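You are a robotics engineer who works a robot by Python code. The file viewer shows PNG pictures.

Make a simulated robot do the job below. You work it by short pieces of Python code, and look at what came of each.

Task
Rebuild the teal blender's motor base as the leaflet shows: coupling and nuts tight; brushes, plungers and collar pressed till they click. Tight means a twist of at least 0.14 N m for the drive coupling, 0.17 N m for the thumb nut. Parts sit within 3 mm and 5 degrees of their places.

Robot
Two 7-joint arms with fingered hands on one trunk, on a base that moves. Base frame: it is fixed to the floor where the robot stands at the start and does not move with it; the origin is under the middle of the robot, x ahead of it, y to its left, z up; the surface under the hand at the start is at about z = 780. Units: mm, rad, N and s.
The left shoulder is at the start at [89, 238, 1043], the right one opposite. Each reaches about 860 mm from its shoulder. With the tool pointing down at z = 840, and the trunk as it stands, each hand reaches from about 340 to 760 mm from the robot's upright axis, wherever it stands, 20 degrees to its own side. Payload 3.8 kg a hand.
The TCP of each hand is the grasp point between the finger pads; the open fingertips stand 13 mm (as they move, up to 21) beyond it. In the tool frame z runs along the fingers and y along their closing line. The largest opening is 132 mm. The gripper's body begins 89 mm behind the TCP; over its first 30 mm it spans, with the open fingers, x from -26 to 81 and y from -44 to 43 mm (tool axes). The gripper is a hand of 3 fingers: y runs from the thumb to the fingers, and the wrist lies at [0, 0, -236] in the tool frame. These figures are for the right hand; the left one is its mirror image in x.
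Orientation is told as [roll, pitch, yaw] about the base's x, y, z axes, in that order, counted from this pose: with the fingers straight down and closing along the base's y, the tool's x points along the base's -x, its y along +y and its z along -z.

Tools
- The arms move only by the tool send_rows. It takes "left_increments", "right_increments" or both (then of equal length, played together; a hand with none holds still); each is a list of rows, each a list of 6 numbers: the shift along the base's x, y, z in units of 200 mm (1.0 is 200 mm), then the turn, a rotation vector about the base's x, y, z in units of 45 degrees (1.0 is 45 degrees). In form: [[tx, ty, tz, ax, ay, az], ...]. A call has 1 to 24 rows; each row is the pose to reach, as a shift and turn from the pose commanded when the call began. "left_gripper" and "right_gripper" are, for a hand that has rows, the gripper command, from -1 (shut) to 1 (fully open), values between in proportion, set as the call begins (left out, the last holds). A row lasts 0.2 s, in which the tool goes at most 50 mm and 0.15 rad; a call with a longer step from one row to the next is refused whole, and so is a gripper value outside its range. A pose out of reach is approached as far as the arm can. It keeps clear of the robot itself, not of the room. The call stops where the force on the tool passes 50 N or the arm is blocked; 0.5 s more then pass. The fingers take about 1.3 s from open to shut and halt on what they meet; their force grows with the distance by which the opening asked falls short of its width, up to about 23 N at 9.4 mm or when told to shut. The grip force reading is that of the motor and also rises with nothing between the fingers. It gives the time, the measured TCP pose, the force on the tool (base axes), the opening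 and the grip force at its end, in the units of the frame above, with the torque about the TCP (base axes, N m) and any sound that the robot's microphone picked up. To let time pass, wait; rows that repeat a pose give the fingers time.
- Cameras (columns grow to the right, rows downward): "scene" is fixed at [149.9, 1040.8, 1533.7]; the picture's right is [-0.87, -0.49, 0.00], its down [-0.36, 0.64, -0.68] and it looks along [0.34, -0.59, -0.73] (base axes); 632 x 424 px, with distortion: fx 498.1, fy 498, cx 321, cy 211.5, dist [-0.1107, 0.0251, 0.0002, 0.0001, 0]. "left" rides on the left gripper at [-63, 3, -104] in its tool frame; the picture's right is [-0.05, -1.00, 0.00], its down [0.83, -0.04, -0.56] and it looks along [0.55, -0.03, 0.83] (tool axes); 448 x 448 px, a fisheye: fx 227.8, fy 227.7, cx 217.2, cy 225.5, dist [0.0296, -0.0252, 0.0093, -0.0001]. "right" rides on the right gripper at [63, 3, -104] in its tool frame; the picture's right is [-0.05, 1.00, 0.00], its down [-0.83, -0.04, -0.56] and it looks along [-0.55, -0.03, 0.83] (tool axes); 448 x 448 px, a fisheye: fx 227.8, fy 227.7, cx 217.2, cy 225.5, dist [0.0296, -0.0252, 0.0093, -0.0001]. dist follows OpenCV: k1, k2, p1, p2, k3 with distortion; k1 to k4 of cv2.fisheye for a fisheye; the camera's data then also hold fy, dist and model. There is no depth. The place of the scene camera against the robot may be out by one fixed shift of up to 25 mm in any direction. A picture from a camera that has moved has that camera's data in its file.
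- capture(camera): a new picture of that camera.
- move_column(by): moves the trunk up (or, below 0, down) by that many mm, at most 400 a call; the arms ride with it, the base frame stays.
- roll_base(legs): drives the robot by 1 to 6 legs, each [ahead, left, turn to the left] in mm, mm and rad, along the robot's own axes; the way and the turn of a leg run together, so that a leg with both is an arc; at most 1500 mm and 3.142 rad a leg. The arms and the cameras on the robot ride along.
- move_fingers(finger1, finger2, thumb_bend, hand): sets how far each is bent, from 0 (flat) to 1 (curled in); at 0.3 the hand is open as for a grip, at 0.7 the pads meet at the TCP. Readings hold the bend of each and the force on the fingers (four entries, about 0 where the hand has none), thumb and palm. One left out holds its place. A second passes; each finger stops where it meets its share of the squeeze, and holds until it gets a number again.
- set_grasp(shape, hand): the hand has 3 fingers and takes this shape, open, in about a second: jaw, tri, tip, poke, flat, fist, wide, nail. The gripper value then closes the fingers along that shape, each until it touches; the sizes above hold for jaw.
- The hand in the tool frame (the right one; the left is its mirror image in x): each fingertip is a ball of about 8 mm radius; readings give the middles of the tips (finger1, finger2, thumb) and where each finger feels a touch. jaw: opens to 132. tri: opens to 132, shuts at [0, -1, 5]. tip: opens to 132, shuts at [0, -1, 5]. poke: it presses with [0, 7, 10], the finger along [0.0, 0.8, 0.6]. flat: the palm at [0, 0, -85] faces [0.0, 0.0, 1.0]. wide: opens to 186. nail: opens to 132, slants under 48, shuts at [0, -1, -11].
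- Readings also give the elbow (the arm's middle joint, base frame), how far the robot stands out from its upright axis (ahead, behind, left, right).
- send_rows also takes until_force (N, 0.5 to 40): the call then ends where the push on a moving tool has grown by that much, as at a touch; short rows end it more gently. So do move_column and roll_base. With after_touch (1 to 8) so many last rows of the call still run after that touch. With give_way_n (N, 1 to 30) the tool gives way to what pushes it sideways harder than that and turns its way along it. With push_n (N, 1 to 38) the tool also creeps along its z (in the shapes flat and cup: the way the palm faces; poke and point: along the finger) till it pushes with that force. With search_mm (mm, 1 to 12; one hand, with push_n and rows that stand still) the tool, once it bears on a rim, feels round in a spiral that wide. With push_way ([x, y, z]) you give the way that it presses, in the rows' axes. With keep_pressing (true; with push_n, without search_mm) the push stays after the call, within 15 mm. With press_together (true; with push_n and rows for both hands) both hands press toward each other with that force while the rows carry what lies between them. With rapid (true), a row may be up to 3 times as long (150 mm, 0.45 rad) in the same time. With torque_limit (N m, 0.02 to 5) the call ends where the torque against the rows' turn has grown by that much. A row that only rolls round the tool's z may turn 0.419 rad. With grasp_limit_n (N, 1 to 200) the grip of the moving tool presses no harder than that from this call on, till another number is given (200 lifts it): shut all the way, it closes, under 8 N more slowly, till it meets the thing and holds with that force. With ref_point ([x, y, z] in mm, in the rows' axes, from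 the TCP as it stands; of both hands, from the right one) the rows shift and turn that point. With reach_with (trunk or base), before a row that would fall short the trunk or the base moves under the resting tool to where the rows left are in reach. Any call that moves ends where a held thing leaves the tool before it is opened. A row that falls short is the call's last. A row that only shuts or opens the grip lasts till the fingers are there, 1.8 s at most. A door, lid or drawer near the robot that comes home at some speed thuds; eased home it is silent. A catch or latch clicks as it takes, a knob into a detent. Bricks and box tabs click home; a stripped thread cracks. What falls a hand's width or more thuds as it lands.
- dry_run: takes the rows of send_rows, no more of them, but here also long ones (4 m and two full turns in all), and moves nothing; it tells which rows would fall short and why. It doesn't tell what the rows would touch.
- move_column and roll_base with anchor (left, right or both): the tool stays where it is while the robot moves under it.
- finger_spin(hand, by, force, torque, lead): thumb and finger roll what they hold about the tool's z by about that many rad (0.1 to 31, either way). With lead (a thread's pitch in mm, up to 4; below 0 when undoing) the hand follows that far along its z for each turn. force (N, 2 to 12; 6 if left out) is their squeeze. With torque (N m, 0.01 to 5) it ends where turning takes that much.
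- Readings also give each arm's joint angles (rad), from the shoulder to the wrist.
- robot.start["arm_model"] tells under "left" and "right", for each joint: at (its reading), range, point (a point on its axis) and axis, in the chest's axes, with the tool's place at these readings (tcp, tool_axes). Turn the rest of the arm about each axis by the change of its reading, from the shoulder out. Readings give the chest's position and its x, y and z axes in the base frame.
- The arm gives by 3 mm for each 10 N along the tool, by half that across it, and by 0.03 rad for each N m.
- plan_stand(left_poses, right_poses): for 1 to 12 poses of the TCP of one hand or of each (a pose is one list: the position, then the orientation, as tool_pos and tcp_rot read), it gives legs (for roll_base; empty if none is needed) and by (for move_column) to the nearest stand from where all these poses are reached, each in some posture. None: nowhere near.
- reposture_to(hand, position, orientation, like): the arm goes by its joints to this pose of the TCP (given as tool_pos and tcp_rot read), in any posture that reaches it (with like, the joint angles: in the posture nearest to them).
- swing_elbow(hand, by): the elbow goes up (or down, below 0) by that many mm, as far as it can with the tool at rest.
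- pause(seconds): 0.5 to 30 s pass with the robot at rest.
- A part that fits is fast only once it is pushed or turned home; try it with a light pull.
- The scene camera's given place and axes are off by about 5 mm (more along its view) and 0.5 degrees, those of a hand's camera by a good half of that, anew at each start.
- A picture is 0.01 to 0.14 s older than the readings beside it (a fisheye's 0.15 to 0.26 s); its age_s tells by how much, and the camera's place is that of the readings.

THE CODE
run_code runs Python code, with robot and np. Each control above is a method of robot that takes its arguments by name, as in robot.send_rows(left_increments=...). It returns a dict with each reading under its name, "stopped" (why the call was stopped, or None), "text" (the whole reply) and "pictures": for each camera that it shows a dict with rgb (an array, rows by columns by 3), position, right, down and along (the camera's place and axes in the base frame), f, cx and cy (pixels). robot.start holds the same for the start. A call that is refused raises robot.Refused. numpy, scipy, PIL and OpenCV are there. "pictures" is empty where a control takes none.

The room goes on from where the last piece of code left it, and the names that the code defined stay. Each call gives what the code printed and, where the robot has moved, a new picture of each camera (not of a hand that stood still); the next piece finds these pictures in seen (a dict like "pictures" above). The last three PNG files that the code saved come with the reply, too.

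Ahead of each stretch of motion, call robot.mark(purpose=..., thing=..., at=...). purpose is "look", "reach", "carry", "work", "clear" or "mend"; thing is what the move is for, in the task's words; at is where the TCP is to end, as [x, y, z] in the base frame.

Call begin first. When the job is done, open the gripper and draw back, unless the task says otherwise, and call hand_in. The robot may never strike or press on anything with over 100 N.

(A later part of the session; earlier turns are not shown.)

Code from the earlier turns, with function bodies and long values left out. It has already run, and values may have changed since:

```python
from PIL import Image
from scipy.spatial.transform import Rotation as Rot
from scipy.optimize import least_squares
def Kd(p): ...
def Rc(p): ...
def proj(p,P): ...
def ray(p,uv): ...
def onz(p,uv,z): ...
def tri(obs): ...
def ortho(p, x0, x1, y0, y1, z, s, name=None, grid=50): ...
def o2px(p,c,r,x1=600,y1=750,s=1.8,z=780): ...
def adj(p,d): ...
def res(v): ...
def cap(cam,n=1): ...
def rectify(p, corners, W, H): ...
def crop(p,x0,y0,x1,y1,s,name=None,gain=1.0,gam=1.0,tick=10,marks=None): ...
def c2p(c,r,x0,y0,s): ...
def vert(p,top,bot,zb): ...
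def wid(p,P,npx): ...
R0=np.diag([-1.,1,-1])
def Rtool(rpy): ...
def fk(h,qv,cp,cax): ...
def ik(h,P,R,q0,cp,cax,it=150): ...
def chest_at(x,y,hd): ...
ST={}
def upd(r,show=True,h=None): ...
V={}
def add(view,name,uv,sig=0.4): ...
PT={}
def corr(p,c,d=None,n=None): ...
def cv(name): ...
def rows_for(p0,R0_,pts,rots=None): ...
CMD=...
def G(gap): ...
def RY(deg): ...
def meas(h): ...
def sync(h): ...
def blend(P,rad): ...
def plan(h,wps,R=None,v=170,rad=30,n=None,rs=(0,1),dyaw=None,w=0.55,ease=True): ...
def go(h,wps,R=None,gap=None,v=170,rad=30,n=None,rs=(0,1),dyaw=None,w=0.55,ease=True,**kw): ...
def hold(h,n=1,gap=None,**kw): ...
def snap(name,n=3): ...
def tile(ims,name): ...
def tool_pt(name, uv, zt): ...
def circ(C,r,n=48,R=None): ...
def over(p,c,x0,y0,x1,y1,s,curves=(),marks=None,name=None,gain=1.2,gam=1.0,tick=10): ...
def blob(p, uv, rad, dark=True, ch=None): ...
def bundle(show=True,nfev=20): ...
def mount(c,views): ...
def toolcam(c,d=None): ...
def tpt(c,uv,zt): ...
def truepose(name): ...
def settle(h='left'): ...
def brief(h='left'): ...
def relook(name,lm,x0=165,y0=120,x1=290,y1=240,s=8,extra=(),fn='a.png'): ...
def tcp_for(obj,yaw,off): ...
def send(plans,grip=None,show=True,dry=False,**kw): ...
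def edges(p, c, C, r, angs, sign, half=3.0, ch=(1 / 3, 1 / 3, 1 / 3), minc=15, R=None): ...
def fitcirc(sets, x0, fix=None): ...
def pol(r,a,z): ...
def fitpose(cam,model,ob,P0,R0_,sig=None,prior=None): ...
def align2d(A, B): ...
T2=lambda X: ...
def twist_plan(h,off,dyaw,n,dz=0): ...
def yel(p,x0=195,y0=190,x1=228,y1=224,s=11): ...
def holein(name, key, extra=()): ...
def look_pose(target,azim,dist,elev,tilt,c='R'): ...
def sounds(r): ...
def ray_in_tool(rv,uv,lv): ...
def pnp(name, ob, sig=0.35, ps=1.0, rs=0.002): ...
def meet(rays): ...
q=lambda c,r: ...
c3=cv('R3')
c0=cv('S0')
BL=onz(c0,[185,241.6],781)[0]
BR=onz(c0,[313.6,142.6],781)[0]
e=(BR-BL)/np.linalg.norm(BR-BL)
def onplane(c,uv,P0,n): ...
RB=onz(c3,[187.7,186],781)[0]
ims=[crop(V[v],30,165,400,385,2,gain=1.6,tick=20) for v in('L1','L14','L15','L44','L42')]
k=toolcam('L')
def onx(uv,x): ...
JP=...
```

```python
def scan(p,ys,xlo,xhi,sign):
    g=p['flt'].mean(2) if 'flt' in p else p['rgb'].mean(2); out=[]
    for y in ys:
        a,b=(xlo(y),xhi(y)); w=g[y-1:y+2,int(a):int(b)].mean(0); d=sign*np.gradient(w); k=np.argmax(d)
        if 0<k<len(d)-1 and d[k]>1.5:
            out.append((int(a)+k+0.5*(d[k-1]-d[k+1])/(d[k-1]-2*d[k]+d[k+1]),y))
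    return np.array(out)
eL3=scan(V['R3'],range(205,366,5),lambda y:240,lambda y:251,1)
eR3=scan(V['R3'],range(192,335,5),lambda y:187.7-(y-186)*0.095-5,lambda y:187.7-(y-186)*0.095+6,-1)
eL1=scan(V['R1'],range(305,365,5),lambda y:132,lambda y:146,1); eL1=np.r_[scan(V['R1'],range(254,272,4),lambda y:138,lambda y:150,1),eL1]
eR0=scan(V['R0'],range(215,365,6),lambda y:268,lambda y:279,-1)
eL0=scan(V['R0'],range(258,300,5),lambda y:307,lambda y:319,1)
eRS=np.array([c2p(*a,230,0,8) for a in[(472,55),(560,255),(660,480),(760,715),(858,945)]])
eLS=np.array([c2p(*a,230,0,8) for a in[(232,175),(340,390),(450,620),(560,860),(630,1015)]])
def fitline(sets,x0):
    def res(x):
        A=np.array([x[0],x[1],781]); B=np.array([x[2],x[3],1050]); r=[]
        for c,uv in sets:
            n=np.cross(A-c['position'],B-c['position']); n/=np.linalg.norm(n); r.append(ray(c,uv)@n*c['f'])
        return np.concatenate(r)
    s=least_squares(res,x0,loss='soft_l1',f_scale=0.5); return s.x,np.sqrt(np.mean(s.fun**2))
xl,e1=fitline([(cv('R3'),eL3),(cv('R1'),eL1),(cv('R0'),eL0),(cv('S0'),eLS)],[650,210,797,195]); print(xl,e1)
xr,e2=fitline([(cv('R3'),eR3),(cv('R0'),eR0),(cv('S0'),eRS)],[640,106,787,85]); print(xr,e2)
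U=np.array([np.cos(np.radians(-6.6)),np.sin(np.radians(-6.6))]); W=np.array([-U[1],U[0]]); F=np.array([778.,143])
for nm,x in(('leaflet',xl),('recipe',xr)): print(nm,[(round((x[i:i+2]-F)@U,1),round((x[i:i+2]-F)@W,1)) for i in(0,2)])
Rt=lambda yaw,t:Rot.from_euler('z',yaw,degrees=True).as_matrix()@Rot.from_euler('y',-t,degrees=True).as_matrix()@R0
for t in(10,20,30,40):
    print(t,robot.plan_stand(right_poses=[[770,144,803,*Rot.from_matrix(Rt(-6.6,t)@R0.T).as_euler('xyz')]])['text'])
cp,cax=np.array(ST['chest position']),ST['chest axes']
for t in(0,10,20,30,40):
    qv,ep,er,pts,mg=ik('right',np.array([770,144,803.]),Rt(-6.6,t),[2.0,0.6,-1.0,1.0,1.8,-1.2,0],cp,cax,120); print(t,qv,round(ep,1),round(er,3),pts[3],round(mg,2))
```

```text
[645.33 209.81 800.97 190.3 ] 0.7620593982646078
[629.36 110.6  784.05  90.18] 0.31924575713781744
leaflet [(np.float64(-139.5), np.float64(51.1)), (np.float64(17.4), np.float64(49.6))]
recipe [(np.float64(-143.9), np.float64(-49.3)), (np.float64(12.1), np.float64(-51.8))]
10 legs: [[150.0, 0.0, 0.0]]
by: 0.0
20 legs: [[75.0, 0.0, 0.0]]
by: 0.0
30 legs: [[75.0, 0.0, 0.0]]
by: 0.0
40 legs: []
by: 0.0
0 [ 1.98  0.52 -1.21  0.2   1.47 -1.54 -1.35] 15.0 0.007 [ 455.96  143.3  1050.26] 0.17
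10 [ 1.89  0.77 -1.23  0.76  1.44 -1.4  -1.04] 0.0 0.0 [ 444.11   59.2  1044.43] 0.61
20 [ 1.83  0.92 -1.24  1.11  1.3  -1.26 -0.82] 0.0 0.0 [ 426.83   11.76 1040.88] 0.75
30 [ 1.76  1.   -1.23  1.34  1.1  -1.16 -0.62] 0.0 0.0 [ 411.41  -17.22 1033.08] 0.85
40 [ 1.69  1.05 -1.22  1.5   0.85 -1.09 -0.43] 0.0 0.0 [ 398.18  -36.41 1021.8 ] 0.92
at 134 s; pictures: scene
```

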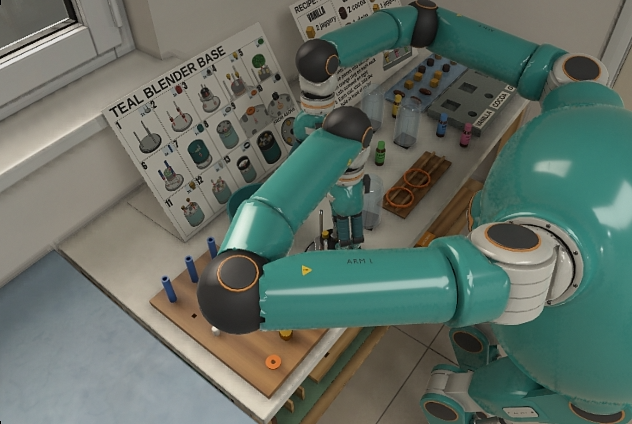

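```python
print('jar2',tri([(cv('R3'),np.array([163,154.5])),(cv('S0'),np.array([373.5,98.]))]),onz(cv('R3'),[163,154.5],890),'jar3',onz(cv('R3'),[166,75],890),'collar',onz(cv('R3'),[261.5,153],815))
def uv2w(u,v,z): return np.r_[F+u*U+v*W,z]
c=CMD['left'][0]; TL=np.r_[tcp_for(PT['blue1'],31,(0,3.8)),888]
TR=uv2w(-165,0,885)
robot.mark(purpose='reach',thing='fan',at=uv2w(-12,0,803).tolist())
pl=plan('left',[[c[0],c[1],945],[TL[0],TL[1],940],TL],R=RY(31),rs=(0.3,1),rad=[22,30],v=150)
cr=CMD['right'][0]
pr=plan('right',[[cr[0]+15,cr[1]-25,965],[TR[0]-15,TR[1]+20,965],TR],R=Rt(-6.6,20),rs=(0.06,0.95),rad=[45,50],v=150,w=0.73)
print(len(pl[0]),len(pr[0]))
send({'left':pl,'right':pr},grip={'right':-1.0},dry=True)
```

```text
jar2 (array([549.44,  92.71, 867.55]), [array([-0.6, -1.5]), array([-0.9, -0.3])]) [[545.72  99.04 890.  ]] jar3 [[450.95 113.49 890.  ]] collar [[571.43 232.56 815.  ]]
16 23
every row is in reach
left fingertips at the last pose, as now bent (base frame): [[616.0, 658.0, 883.0], [596.0, 644.0, 883.0], [628.0, 615.0, 884.0]]
right fingertips at the last pose, as now bent (base frame): [[607.0, 185.0, 876.0], [630.0, 183.0, 884.0], [612.0, 137.0, 881.0]]
at 134 s; pictures: scene
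```

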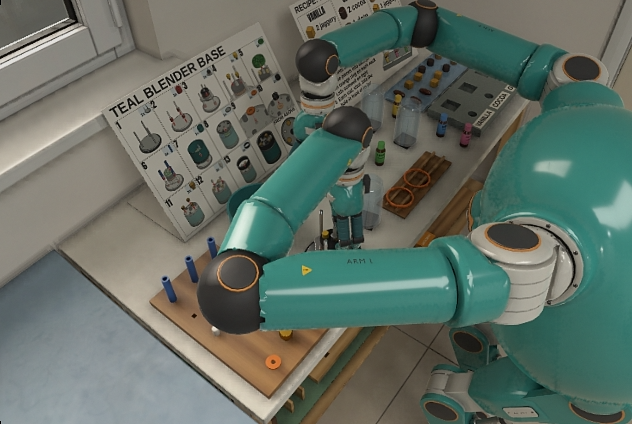

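```python
send({'left':pl,'right':pr},grip={'right':-1.0},show=False); brief(); brief('right')
r=upd(robot.set_grasp(shape='fist',hand='right'),False); print(r['right_fingertips'],r['right_bend'],r['right_finger forces'])
settle(); snap('R14',6); snap('L45',3); snap('S4',3)
crop(V['R14'],100,100,340,380,4,'a.png',gain=1.3,tick=20)
crop(V['S4'],270,20,400,170,7,'b.png',gain=1.4)
```

```text
left [617.0, 633.5, 888.4] cmd [616.03 634.74 888.  ] F [-0.1, 0.2, 0.6] gap 25.4 ff [0.0, 0.0, 0.1, 0.0, 0.0, 0.0] stop None t 138.9
  right [614.1, 160.1, 884.1] cmd [614.09 161.96 885.  ] F [0.3, 0.0, 0.6] gap 0.0 ff [0.0, 0.0, 0.1, 0.2, 0.0, 0.1] stop None t 138.9
[[11.6, -36.4, -73.7], [-11.6, -35.3, -75.3], [-0.1, 7.6, -4.8]] [1.0, 1.0, 0.88] [0.1, 0.1, 0.0, 0.0, 0.0, 0.0]
at 141 s; pictures: scene, right, left, a.png, b.png
```

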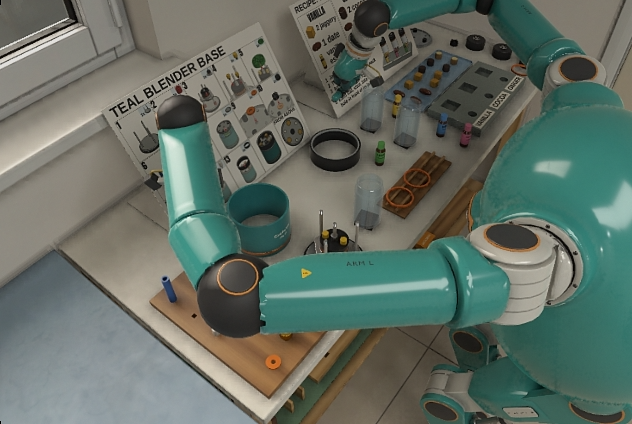

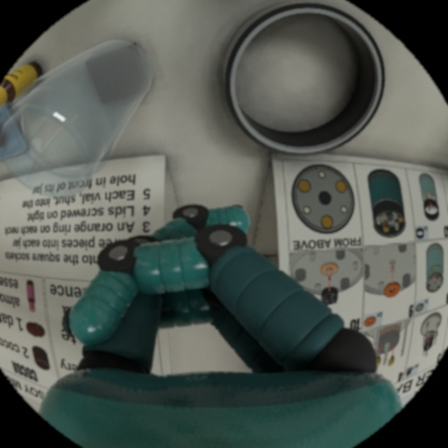

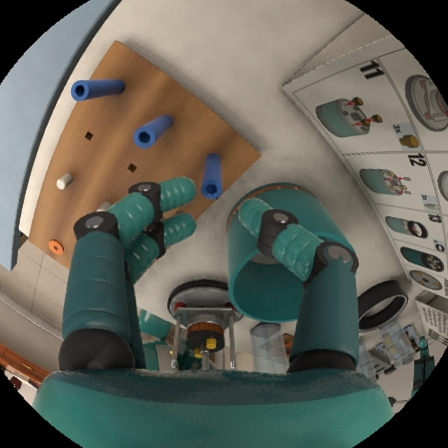

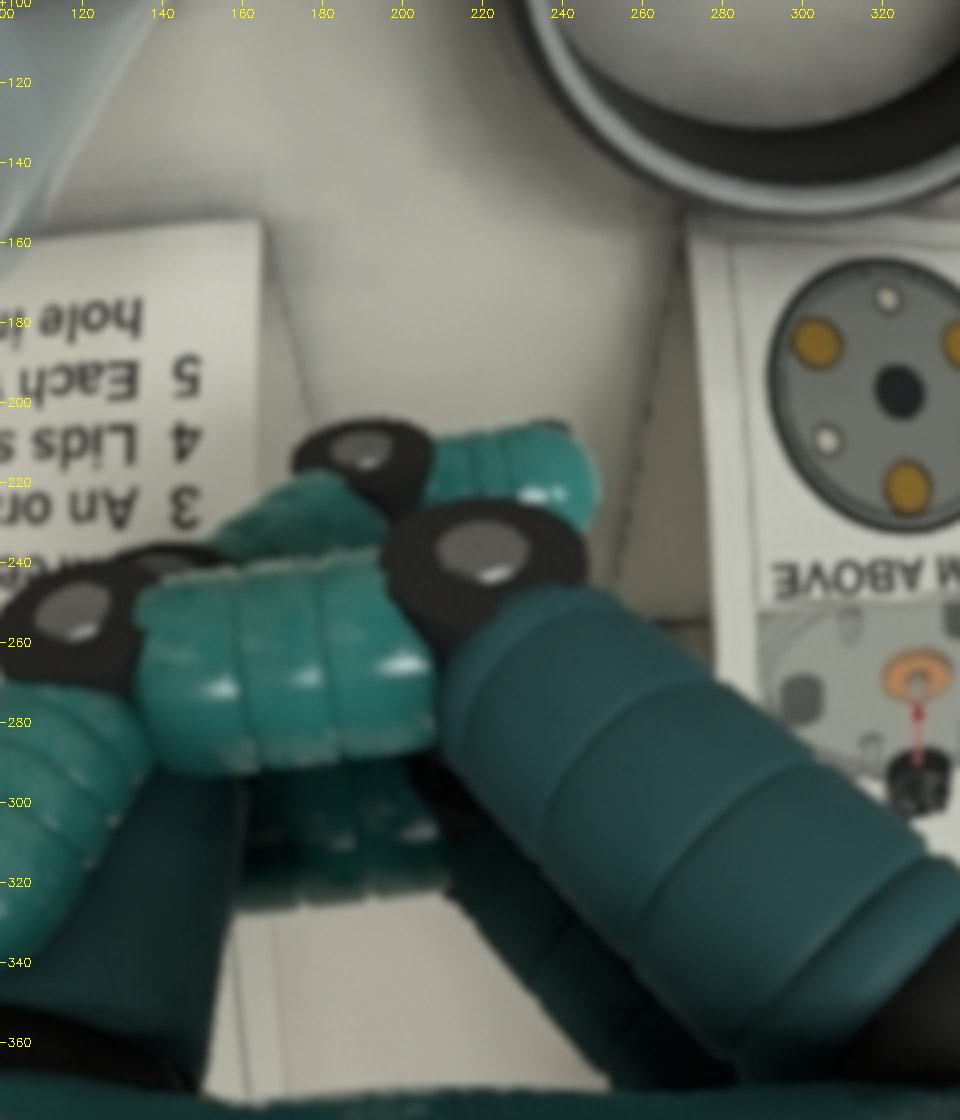

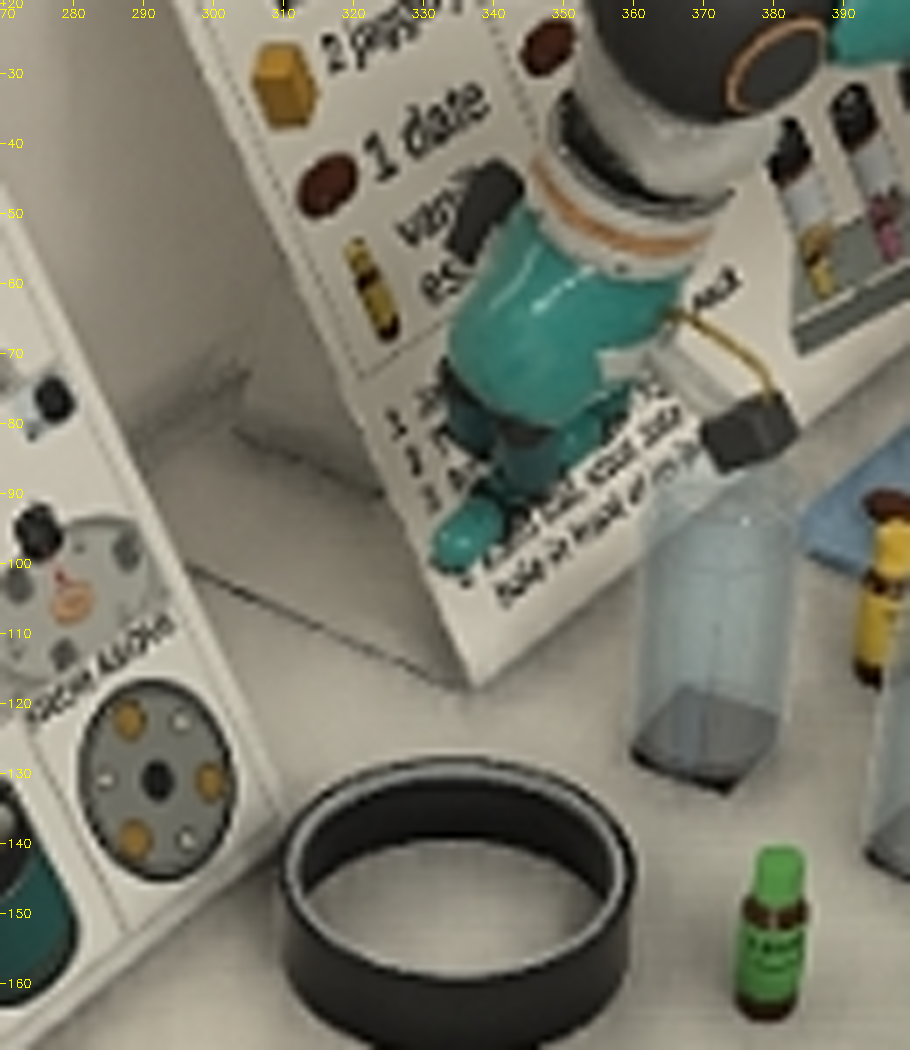

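```python
k=toolcam('R')
tile([over(V['R3'],k,75,195,125,240,8,marks=V['R3']['tips'],gain=1.6,tick=5),over(V['R3'],k,315,170,365,235,8,marks=V['R3']['tips'],gain=1.6,tick=5)],'a.png')
over(V['R6'],k,155,170,285,255,8,marks=V['R6']['tips'],gain=1.6,tick=5,name='b.png'); print(V['R6']['tips'],V['R13']['tips'],V['R3']['tips'])
eL=scan(V['R14'],range(165,262,4),lambda y:266+(y-160)*0.075,lambda y:277+(y-160)*0.075,1)
eR=scan(V['R14'],range(160,212,3),lambda y:159,lambda y:171,-1); eR=np.r_[eR,scan(V['R14'],range(332,368,4),lambda y:165,lambda y:175,-1)]
xl,e1=fitline([(cv('R3'),eL3),(cv('R1'),eL1),(cv('R0'),eL0),(cv('R14'),eL)],xl); xr,e2=fitline([(cv('R3'),eR3),(cv('R0'),eR0),(cv('R14'),eR),(cv('S0'),eRS)],xr); print(e1,e2)
for nm,x in(('leaflet',xl),('recipe',xr)): print(nm,[(round((x[i:i+2]-F)@U,1),round((x[i:i+2]-F)@W,1)) for i in(0,2)])
nC=np.r_[U*np.cos(np.radians(30)),-np.sin(np.radians(30))]
for nm,e in(('L',eL),('R',eR)):
    X=np.array([onplane(cv('R14'),u,uv2w(-141,0,781),nC) for u in e[::4]]); print(nm,np.c_[(X[:,:2]-F)@W,X[:,2]].T)
P,R=truepose('R14'); print(P,(P[:2]-F)@W,np.degrees(Rot.from_matrix(R@Rt(-6.6,20).T).as_rotvec()),ST['right_tcp_rot'])
```

```text
[[ 12.6  23.2   5.4]
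 [-12.6  22.6   5.3]
 [ -0.3 -24.    4.5]] [[ 12.6  23.2   5.4]
 [-12.6  22.6   5.3]
 [ -0.3 -24.    4.5]] [[ 12.6  73.8   4.9]
 [-12.4  74.1   5.2]
 [  0.  -75.1   3.8]]
0.6601175113497286 0.29095962615603044
leaflet [(np.float64(-139.6), np.float64(51.7)), (np.float64(18.0), np.float64(49.5))]
recipe [(np.float64(-141.5), np.float64(-48.9)), (np.float64(10.0), np.float64(-52.1))]
L [[ 51.1   51.19  51.03  50.89  50.76  50.65  50.59]
 [800.37 813.96 827.   839.65 852.03 864.26 876.46]]
R [[-49.14 -49.32 -49.56 -49.71 -49.8  -51.43 -51.65]
 [791.63 802.2  812.39 822.29 831.95 937.08 951.67]]
[614.17 161.13 885.2 ] -0.8252875650749557 [ 0.1  -0.16  0.07] [0.001, -0.353, -0.116]
at 141 s; pictures: a.png, b.png
```

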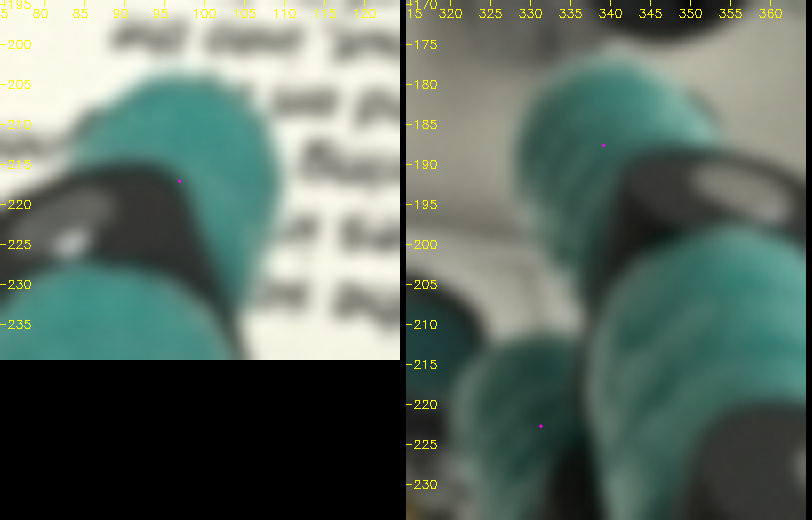

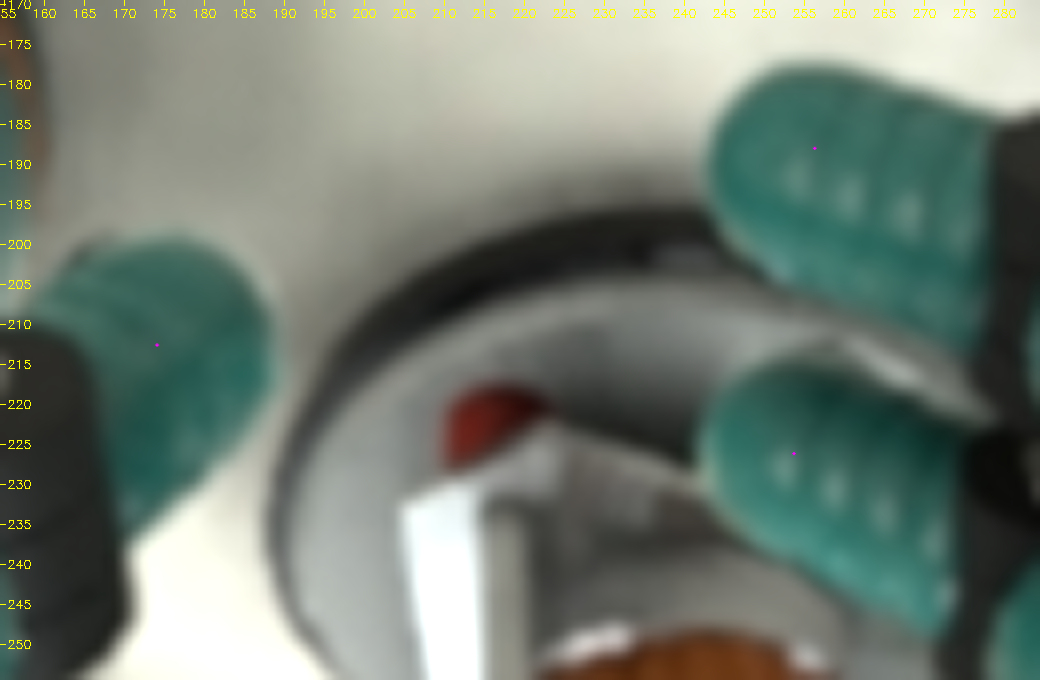

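```python
Rs=Rt(-7.0,30)
send({'right':plan('right',[uv2w(-75,1.2,835),uv2w(42,0.8,822),uv2w(42,0.8,790)],R=Rs,rs=(0,0.4))},dry=True)
go('right',[uv2w(-75,1.2,835)],R=Rs,v=110,show=False); brief('right')
r=go('right',[uv2w(42,0.6,820)],n=12,ease=False,until_force=3,show=False); brief('right'); print(sounds(r))
settle(); snap('R15',4); crop(V['R15'],60,60,400,380,3,'a.png',gain=1.5,tick=20)
```

```text
every row is in reach
right fingertips at the last pose, as now bent (base frame): [[768.0, 110.0, 848.0], [788.0, 107.0, 860.0], [818.0, 147.0, 795.0]]
  right [702.8, 152.0, 834.8] cmd [703.63 152.81 835.  ] F [0.5, 0.7, -0.1] gap 0.0 ff [0.1, 0.0, 0.1, 0.1, 0.1, 0.0] stop None t 142.9
  right [819.7, 138.9, 819.7] cmd [819.79 138.77 820.  ] F [0.7, 0.1, 0.3] gap 0.0 ff [0.1, 0.0, 0.1, 0.1, 0.0, 0.0] stop None t 148.1
[]
at 149 s; pictures: scene, right, a.png
```

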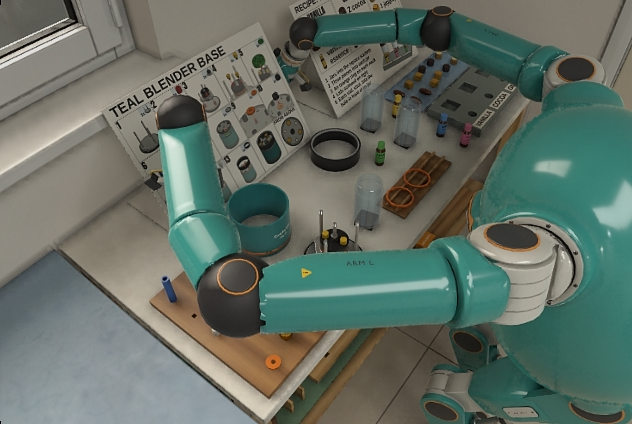

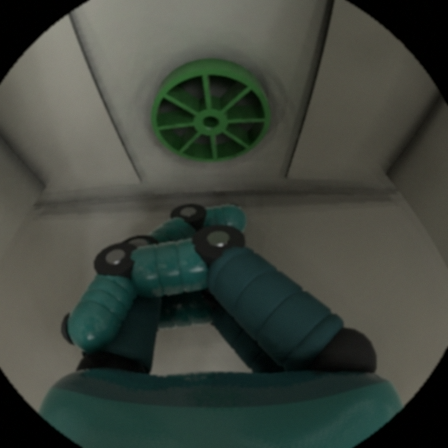

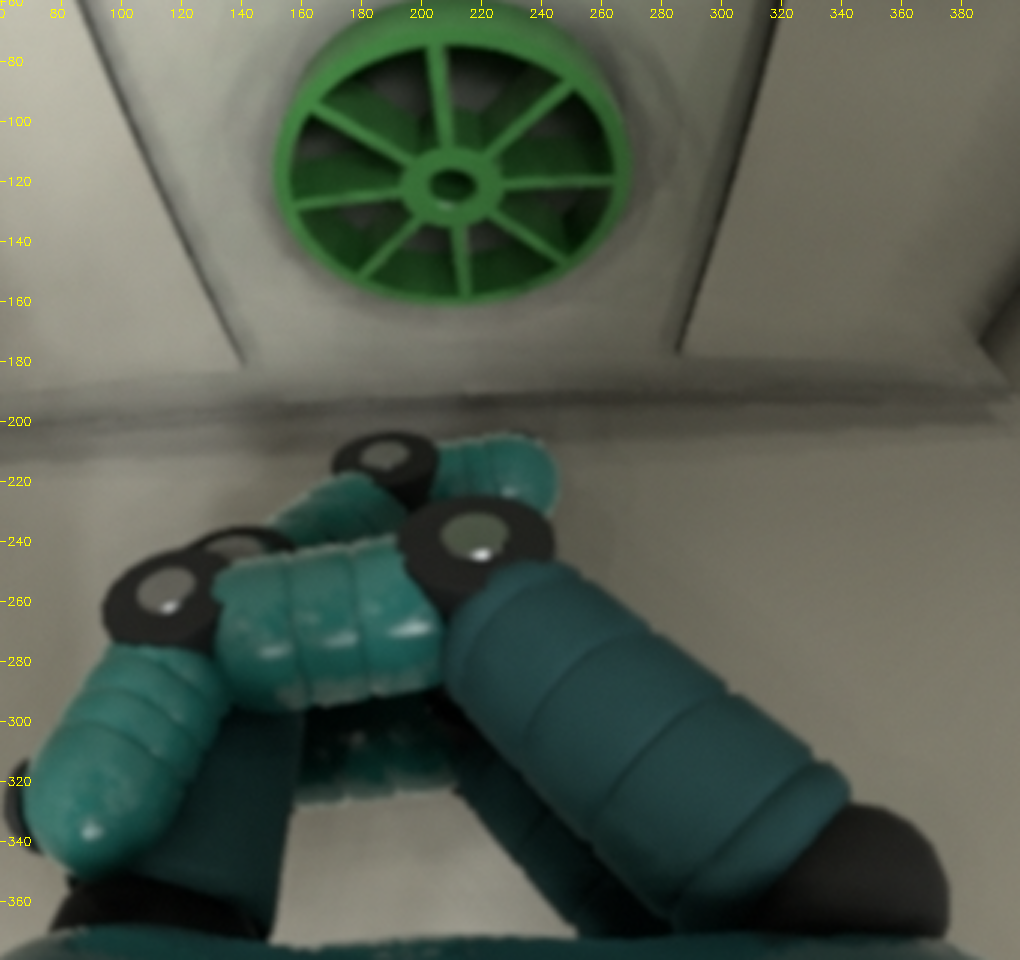

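```python
c15=cv('R15'); hub=blob(V['R15'],(210.3,121),11,ch=[0,1,0]); print(hub)
print(tri([(c15,hub[0]),(cv('R3'),np.array([212.2,249.9]))]))
for z in(791,793,795):
    e=edges(V['R15'],c15,onz(c15,hub[0],z)[0],27.3,np.r_[np.arange(-100,100,5)],-1,half=5,ch=(-0.5,1,-0.5),minc=2)
    print(z,onz(c15,hub[0],z),fitcirc([(c15,e)],[778,143,z,27],{2:z}))
print(onz(c15,[[141,181],[286,177],[87,61],[316,61]],781),onz(c15,[[210,194],[210,186]],781))
crop(V['R15'],140,45,280,175,7,'a.png',gain=2.0,gam=0.9)
```

```text
(array([210.68, 121.24]), np.float64(12.892963046491749))
(array([780.57, 142.78, 789.12]), [array([-0.1,  0.2]), array([ 0., -0.])])
791 [[779.03 143.11 791.  ]] (array([779.59, 142.79, 791.  ,  28.59]), np.float64(0.18783105876953565))
793 [[777.51 143.39 793.  ]] (array([778.04, 143.07, 793.  ,  27.95]), np.float64(0.1837828308422107))
795 [[775.99 143.67 795.  ]] (array([776.49, 143.36, 795.  ,  27.31]), np.float64(0.18231063034331793))
[[827.01  82.72 781.  ]
 [843.4  185.75 781.  ]
 [734.41  95.31 781.  ]
 [755.97 195.12 781.  ]] [[854.95 128.03 781.  ]
 [844.64 130.06 781.  ]]
at 149 s; pictures: a.png
```

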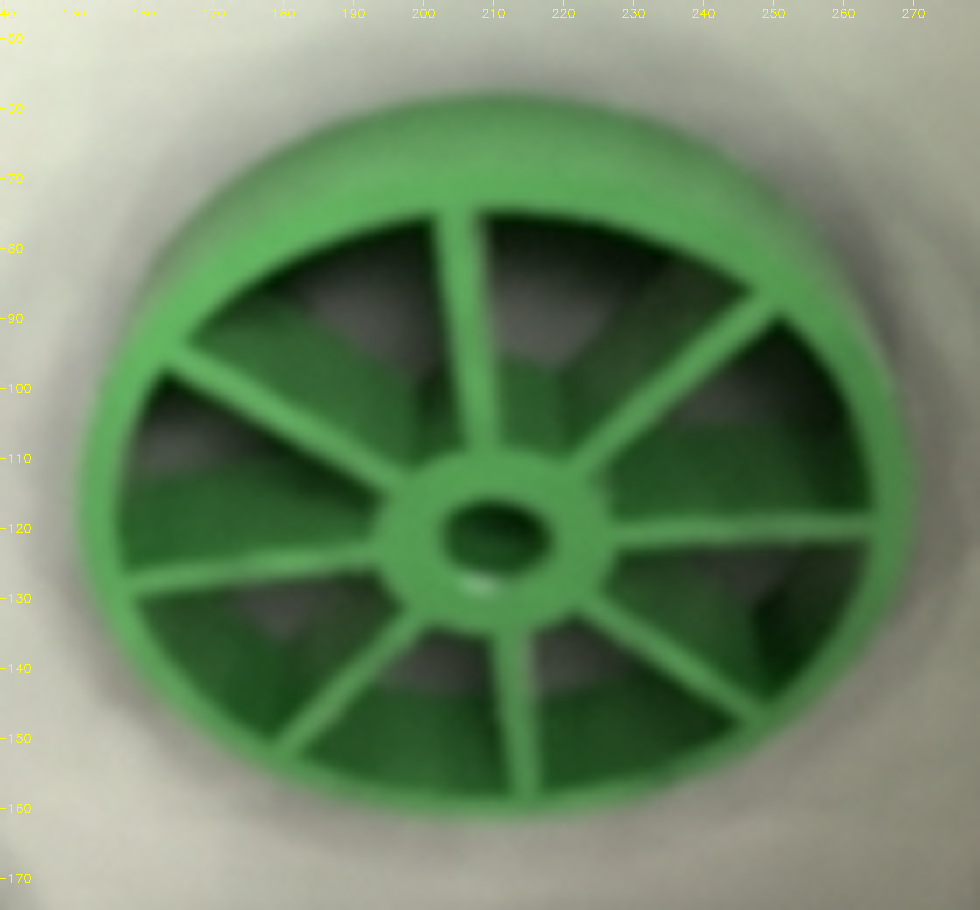

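```python
r=go('right',[uv2w(43,0.9,788.3)],n=6,ease=False,until_force=2,show=False); brief('right'); print(r.get('right_touch'))
z=CMD['right'][0][2]+(1.0 if r['stopped'] else 0)
robot.mark(purpose='work',thing='fan',at=uv2w(-100,0.9,z).tolist())
r=go('right',[uv2w(38,0.9,z),uv2w(-55,0.9,z)],n=12,ease=False,rad=1,until_force=4,show=False); brief('right'); print(sounds(r),r.get('right_touch'))
snap('R16',3); snap('S5',3)
tile([crop(V['R16'],110,90,330,290,3,gain=1.7,tick=20),crop(V['S5'],280,60,370,150,7,gain=1.4)],'a.png')
```

```text
right [819.9, 137.9, 787.3] cmd [820.82 138.95 788.3 ] F [0.8, 0.1, 0.2] gap 0.0 ff [0.0, 0.0, 0.0, 0.0, 0.0, 0.0] stop None t 150.2
None
  right [723.4, 149.5, 787.3] cmd [723.47 150.22 788.3 ] F [-0.6, -0.3, 0.7] gap 0.0 ff [0.0, 0.0, 0.0, 0.0, 0.0, 0.1] stop None t 154.6
[] None
at 155 s; pictures: scene, right, a.png
```

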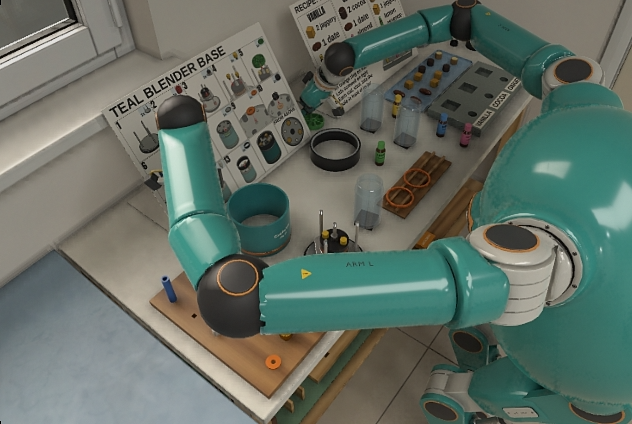

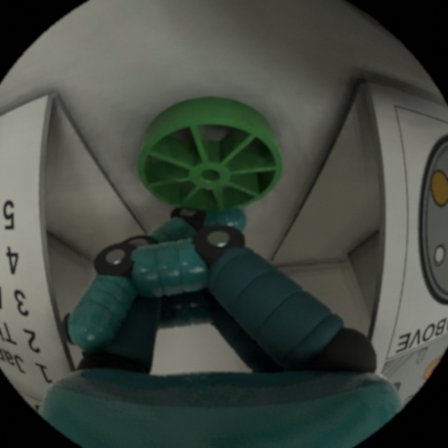

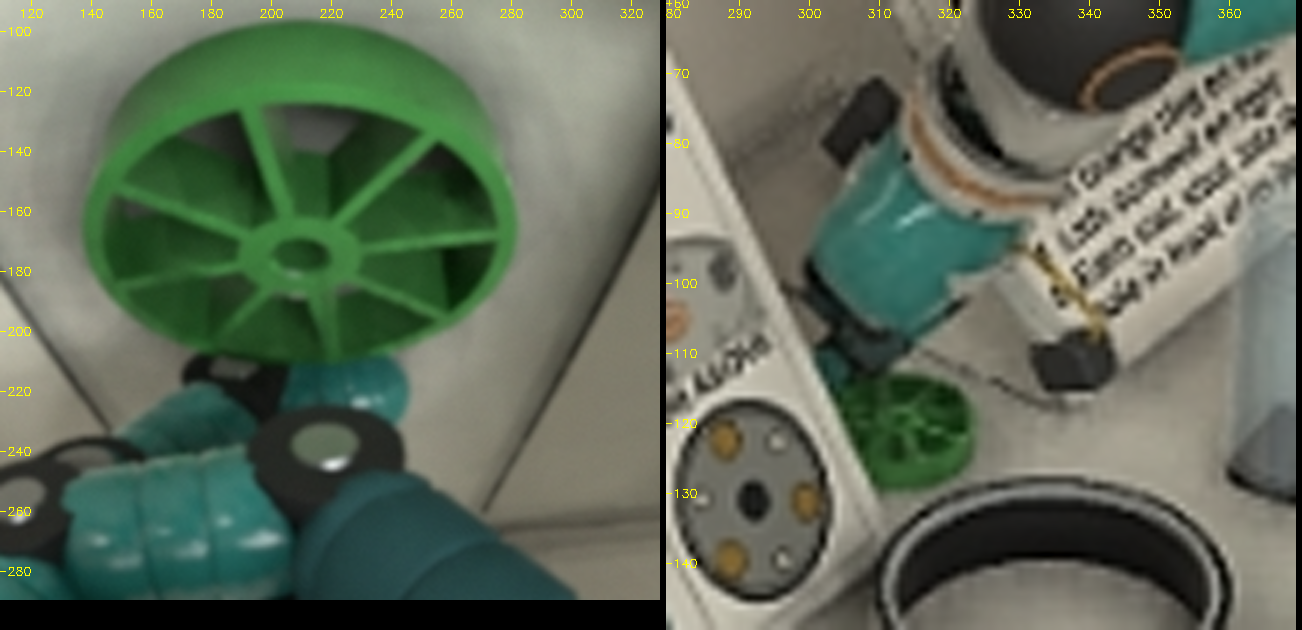

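```python
print(onz(cv('R16'),[209.5,174.5],792.5),((onz(cv('R16'),[209.5,174.5],792.5)[0][:2]-F)@U))
r=go('right',[uv2w(-80,0.9,788.3)],n=4,show=False); brief('right'); settle(); snap('R17',3)
hub=blob(V['R17'],(210,174),12,ch=[0,1,0]); FP=onz(cv('R17'),hub[0],792.5)[0]; print(hub,FP,(FP[:2]-F)@U,(FP[:2]-F)@W)
Tf=np.r_[FP[:2],848]
robot.mark(purpose='reach',thing='fan',at=[FP[0],FP[1],795])
pr=plan('right',[uv2w(-76,0.9,815),Tf+[0,0,4],Tf],R=RY(-97),rs=(0.22,1),v=100,w=0.72,rad=15); print(len(pr[0]))
send({'right':pr},dry=True)
```

```text
[[683.66 154.26 792.5 ]] -95.00616706565364
  right [699.5, 152.2, 788.1] cmd [698.63 153.09 788.3 ] F [-0.5, 0.6, -0.3] gap 0.0 ff [0.0, 0.0, 0.0, 0.1, 0.0, 0.0] stop None t 155.8
(array([213.82, 173.76]), np.float64(13.804402143109856)) [658.51 159.47 792.5 ] -120.59323796230542 2.623323897719841
19
every row is in reach
right fingertips at the last pose, as now bent (base frame): [[626.0, 175.0, 925.0], [622.0, 152.0, 923.0], [665.0, 158.0, 854.0]]
at 156 s; pictures: scene, right
```

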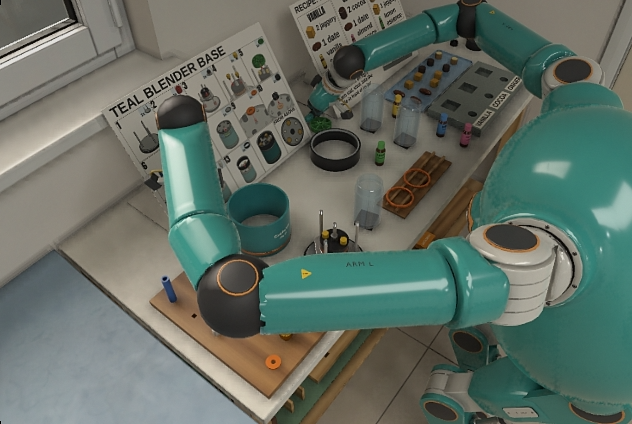

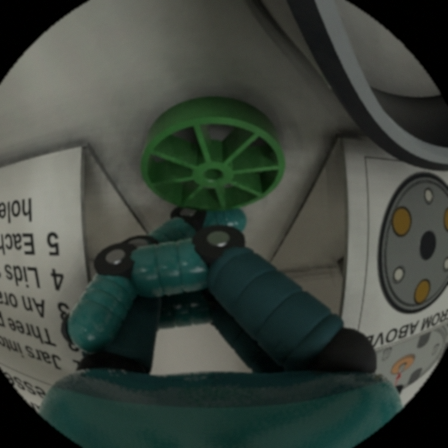

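```python
send({'right':pr},show=False); brief('right')
r=upd(robot.set_grasp(shape='tip',hand='right'),False); print(r['right_fingertips'])
T=np.r_[tcp_for(FP,-97,(0,1.8)),818]
go('right',[T],gap=66,n=5,show=False); settle(); brief('right'); print(ST['right_fingertips'])
snap('R18',4); over(V['R18'],cv('R18'),130,120,300,270,6,marks=[FP],curves=[circ(FP,28)],name='a.png',gain=1.6)
```

```text
right [657.8, 159.0, 848.6] cmd [658.51 159.47 848.  ] F [0.5, -0.8, 0.0] gap 0.0 ff [0.0, 0.0, 0.1, 0.1, 0.0, 0.1] stop None t 160.4
[[11.3, -45.9, -50.4], [-12.0, -47.9, -49.9], [-0.3, -39.3, 13.7]]
  right [657.4, 159.3, 817.4] cmd [656.72 159.69 818.  ] F [0.3, -0.1, -0.5] gap 0.2 ff [0.0, 0.1, 0.0, 0.0, 0.1, 0.0] stop None t 163.4
[[11.5, -47.6, -50.6], [-11.9, -46.5, -51.3], [0.1, -8.1, 2.3]]
at 164 s; pictures: scene, right, a.png
```

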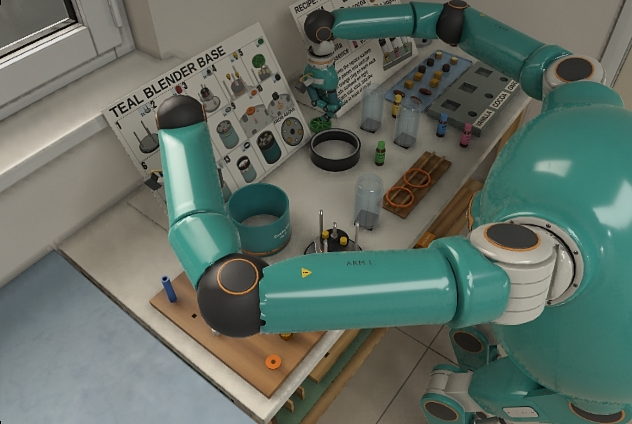

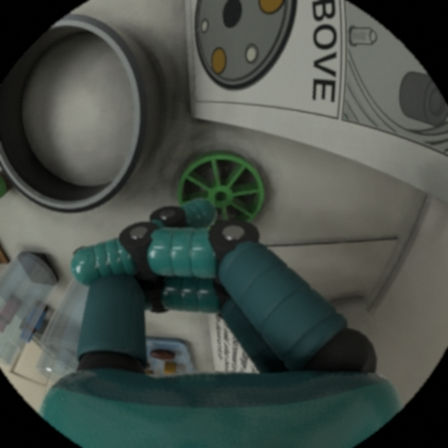

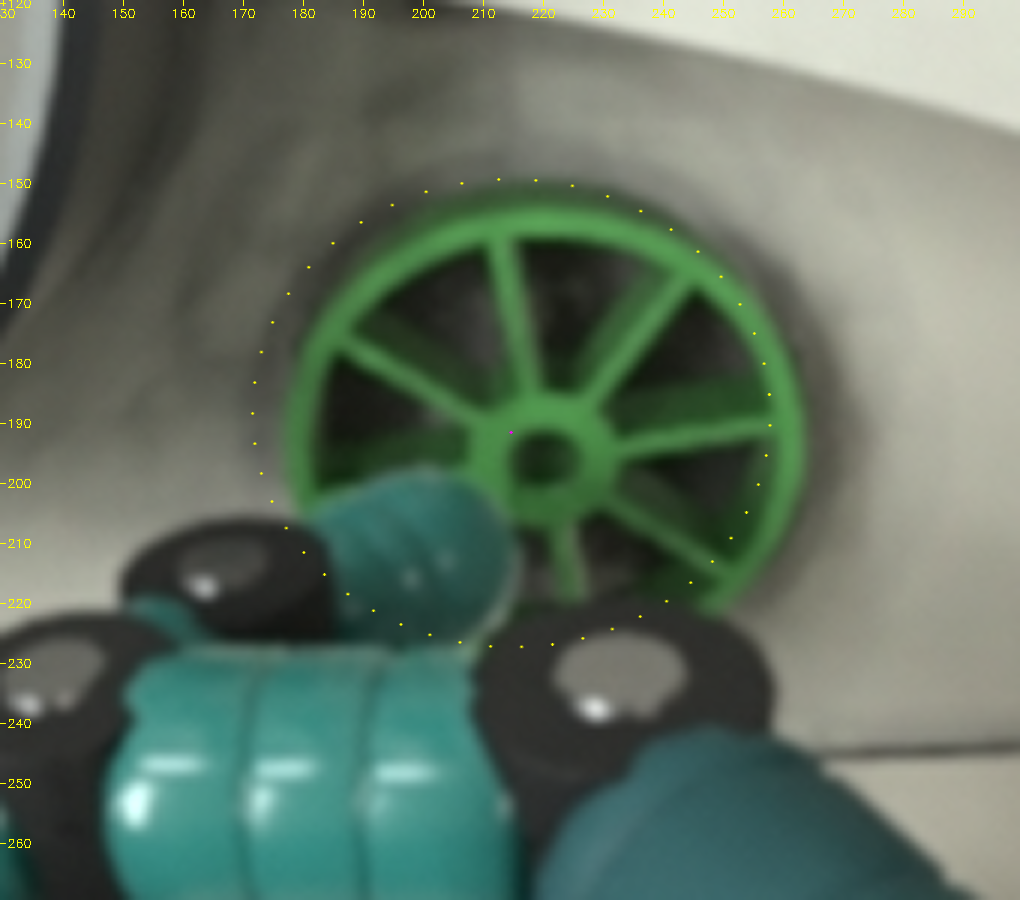

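```python
print({k:v for k,v in ST.items() if k.startswith('right')})
crop(V['R18'],50,180,400,385,3,'a.png',gain=1.7,tick=20)
```

```text
{'right_tool_pos': [657.4, 159.3, 817.4], 'right_tcp_rot': [0.001, -0.006, -1.692], 'right_wrist_force': [0.3, -0.1, -0.5], 'right_moment': [-0.01, 0.0, 0.02], 'right_finger_gap': 0.2, 'right_grip_force': 0.1, 'right_shape': 'tip', 'right_bend': [1.0, 1.0, 0.7], 'right_finger forces': [0.0, 0.1, 0.0, 0.0, 0.1, 0.0], 'right_fingertips': [[11.5, -47.6, -50.6], [-11.9, -46.5, -51.3], [0.1, -8.1, 2.3]], 'right_joint angles': [1.824, 1.005, -1.189, 1.319, 1.541, -1.581, 0.841], 'right_elbow': [414.1, -12.1, 1047.9], 'right_mean force': [0.22, -0.09, -0.27], "right joints allow a turn about the tool's z of": [2.094, -3.84]}
at 164 s; pictures: a.png
```

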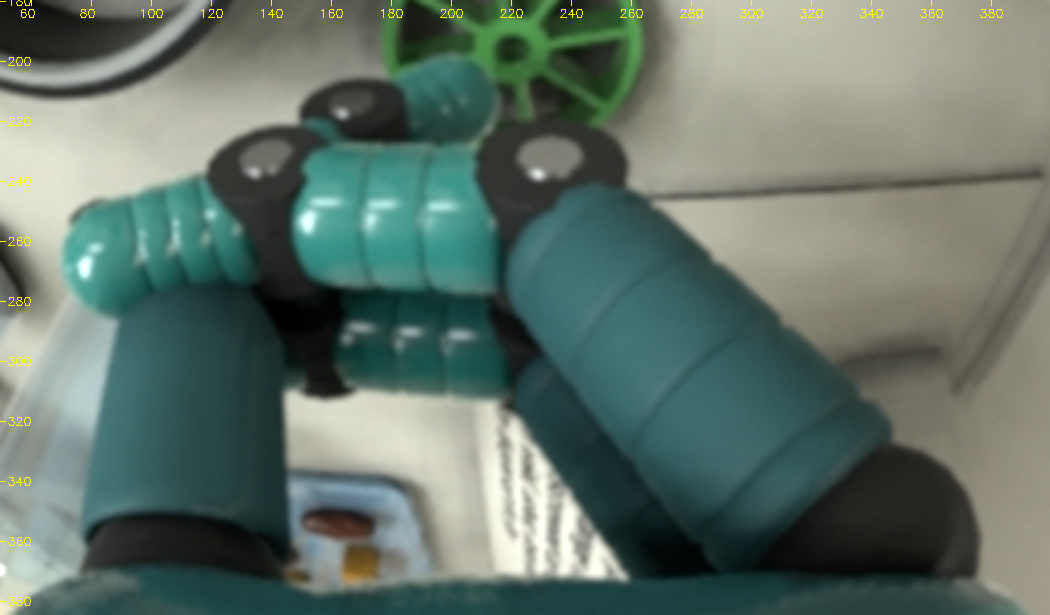

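```python
robot.mark(purpose='mend',thing='fan',at=[*CMD['right'][0][:2],840])
c=CMD['right'][0]; go('right',[[c[0],c[1],840]],n=3,show=False)
r=upd(robot.move_fingers(hand='right',finger1=0.45,finger2=0.45,thumb_bend=0.3),False); print(r['right_fingertips'],r['right_bend'],r['right_finger forces'],r['stopped'])
```

```text
[[11.8, -49.2, -54.9], [-12.0, -49.8, -54.5], [0.1, -40.6, 13.1]] [1.0, 1.0, 0.32] [0.0, 0.0, 0.0, 0.1, 0.0, 0.0] None
at 166 s; pictures: scene, right
```

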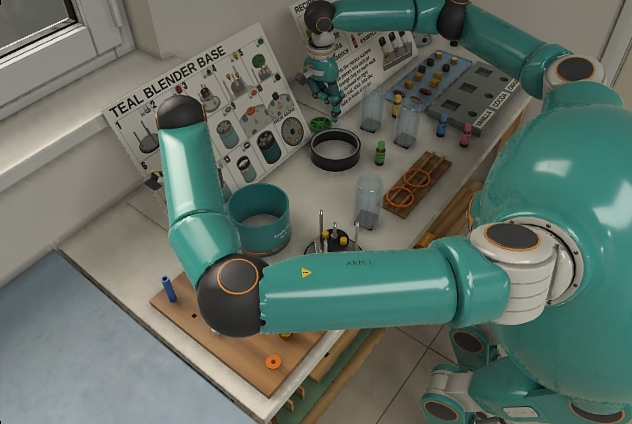

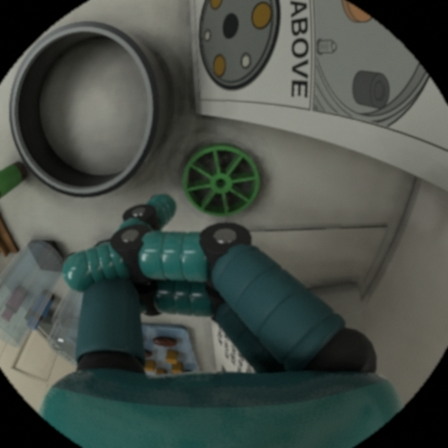

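```python
def mf(**k):
    r=upd(robot.move_fingers(hand='right',**k),False); print(k,r['right_fingertips'],r['right_bend'],r['right_finger forces'],r['stopped']); return r
r=mf(finger1=1.0,finger2=1.0,thumb_bend=0.2)
```

```text
{'finger1': 1.0, 'finger2': 1.0, 'thumb_bend': 0.2} [[12.1, -49.1, -58.4], [-12.4, -49.5, -56.5], [-0.2, -52.7, 12.3]] [1.0, 1.0, 0.27] [0.0, 0.0, 0.0, 0.1, 0.0, 0.0] None
at 167 s; pictures: scene
```

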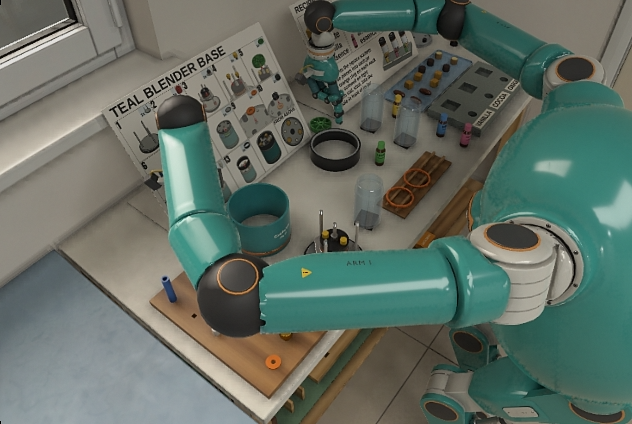

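```python
r=upd(robot.set_grasp(shape='fist',hand='right'),False); print(r['right_fingertips'],r['right_bend'],r['stopped'],r['time_s'])
r=mf(thumb_bend=0.05); print(r['time_s'])
```

```text
[[11.4, -36.5, -75.6], [-12.5, -37.1, -75.7], [0.2, 22.1, -11.8]] [1.0, 1.0, 1.0] None 169.0
{'thumb_bend': 0.05} [[11.4, -36.5, -75.6], [-11.8, -34.8, -79.2], [0.0, 5.6, 4.7]] [1.0, 1.0, 0.31] [0.0, 0.1, 0.1, 0.0, 0.0, 0.0] None
170.3
at 170 s; pictures: scene, right
```

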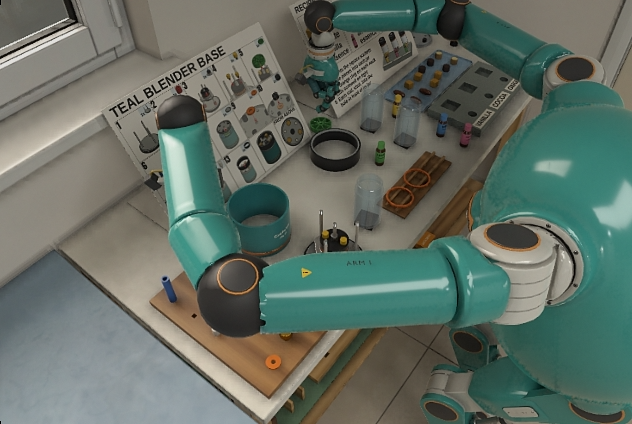

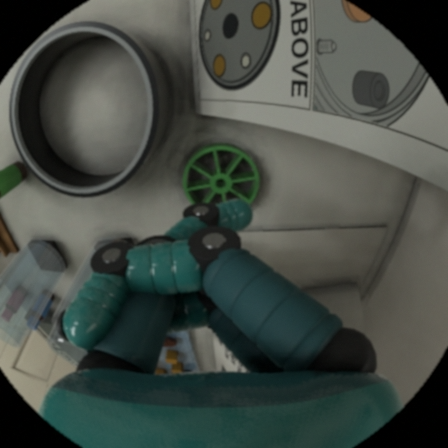

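```python
r=upd(robot.pause(seconds=2),False); print(r['right_fingertips'],r['right_bend'],r['right_grip_force'],r['right_finger_gap'])
snap('R19',3); snap('S6',4)
tile([crop(V['R19'],50,180,400,385,2,gain=1.9,tick=20),crop(V['S6'],290,50,360,135,8,gain=1.5)],'a.png')
k=toolcam('R')
def onxR(uv,x): d=ray(k,uv)[0]; return (k['position']+d*(x-k['position'][0])/d[0])[1:]
print('fist1 f1 mid,dist',onxR((220,237),20.5),onxR((117,251),20.3),'thumb dist',onxR((189,211),9),'thumb mid',onxR((142,241),9.5))
print('now f1 mid,dist',onxR((214,241),20.5),onxR((108,256),20.3),'thumb dist',onxR((200,211),9))
```

```text
[[11.9, -37.3, -76.6], [-11.3, -33.6, -81.5], [-1.3, -13.4, 12.4]] [1.0, 1.0, 0.22] 0.1 79.2
fist1 f1 mid,dist [  3.04 -48.82] [-31.02 -54.49] thumb dist [-12.52 -10.74] thumb mid [-30.16 -34.97]
now f1 mid,dist [  1.11 -50.83] [-33.46 -57.02] thumb dist [ -6.97 -11.24]
at 172 s; pictures: scene, a.png
```

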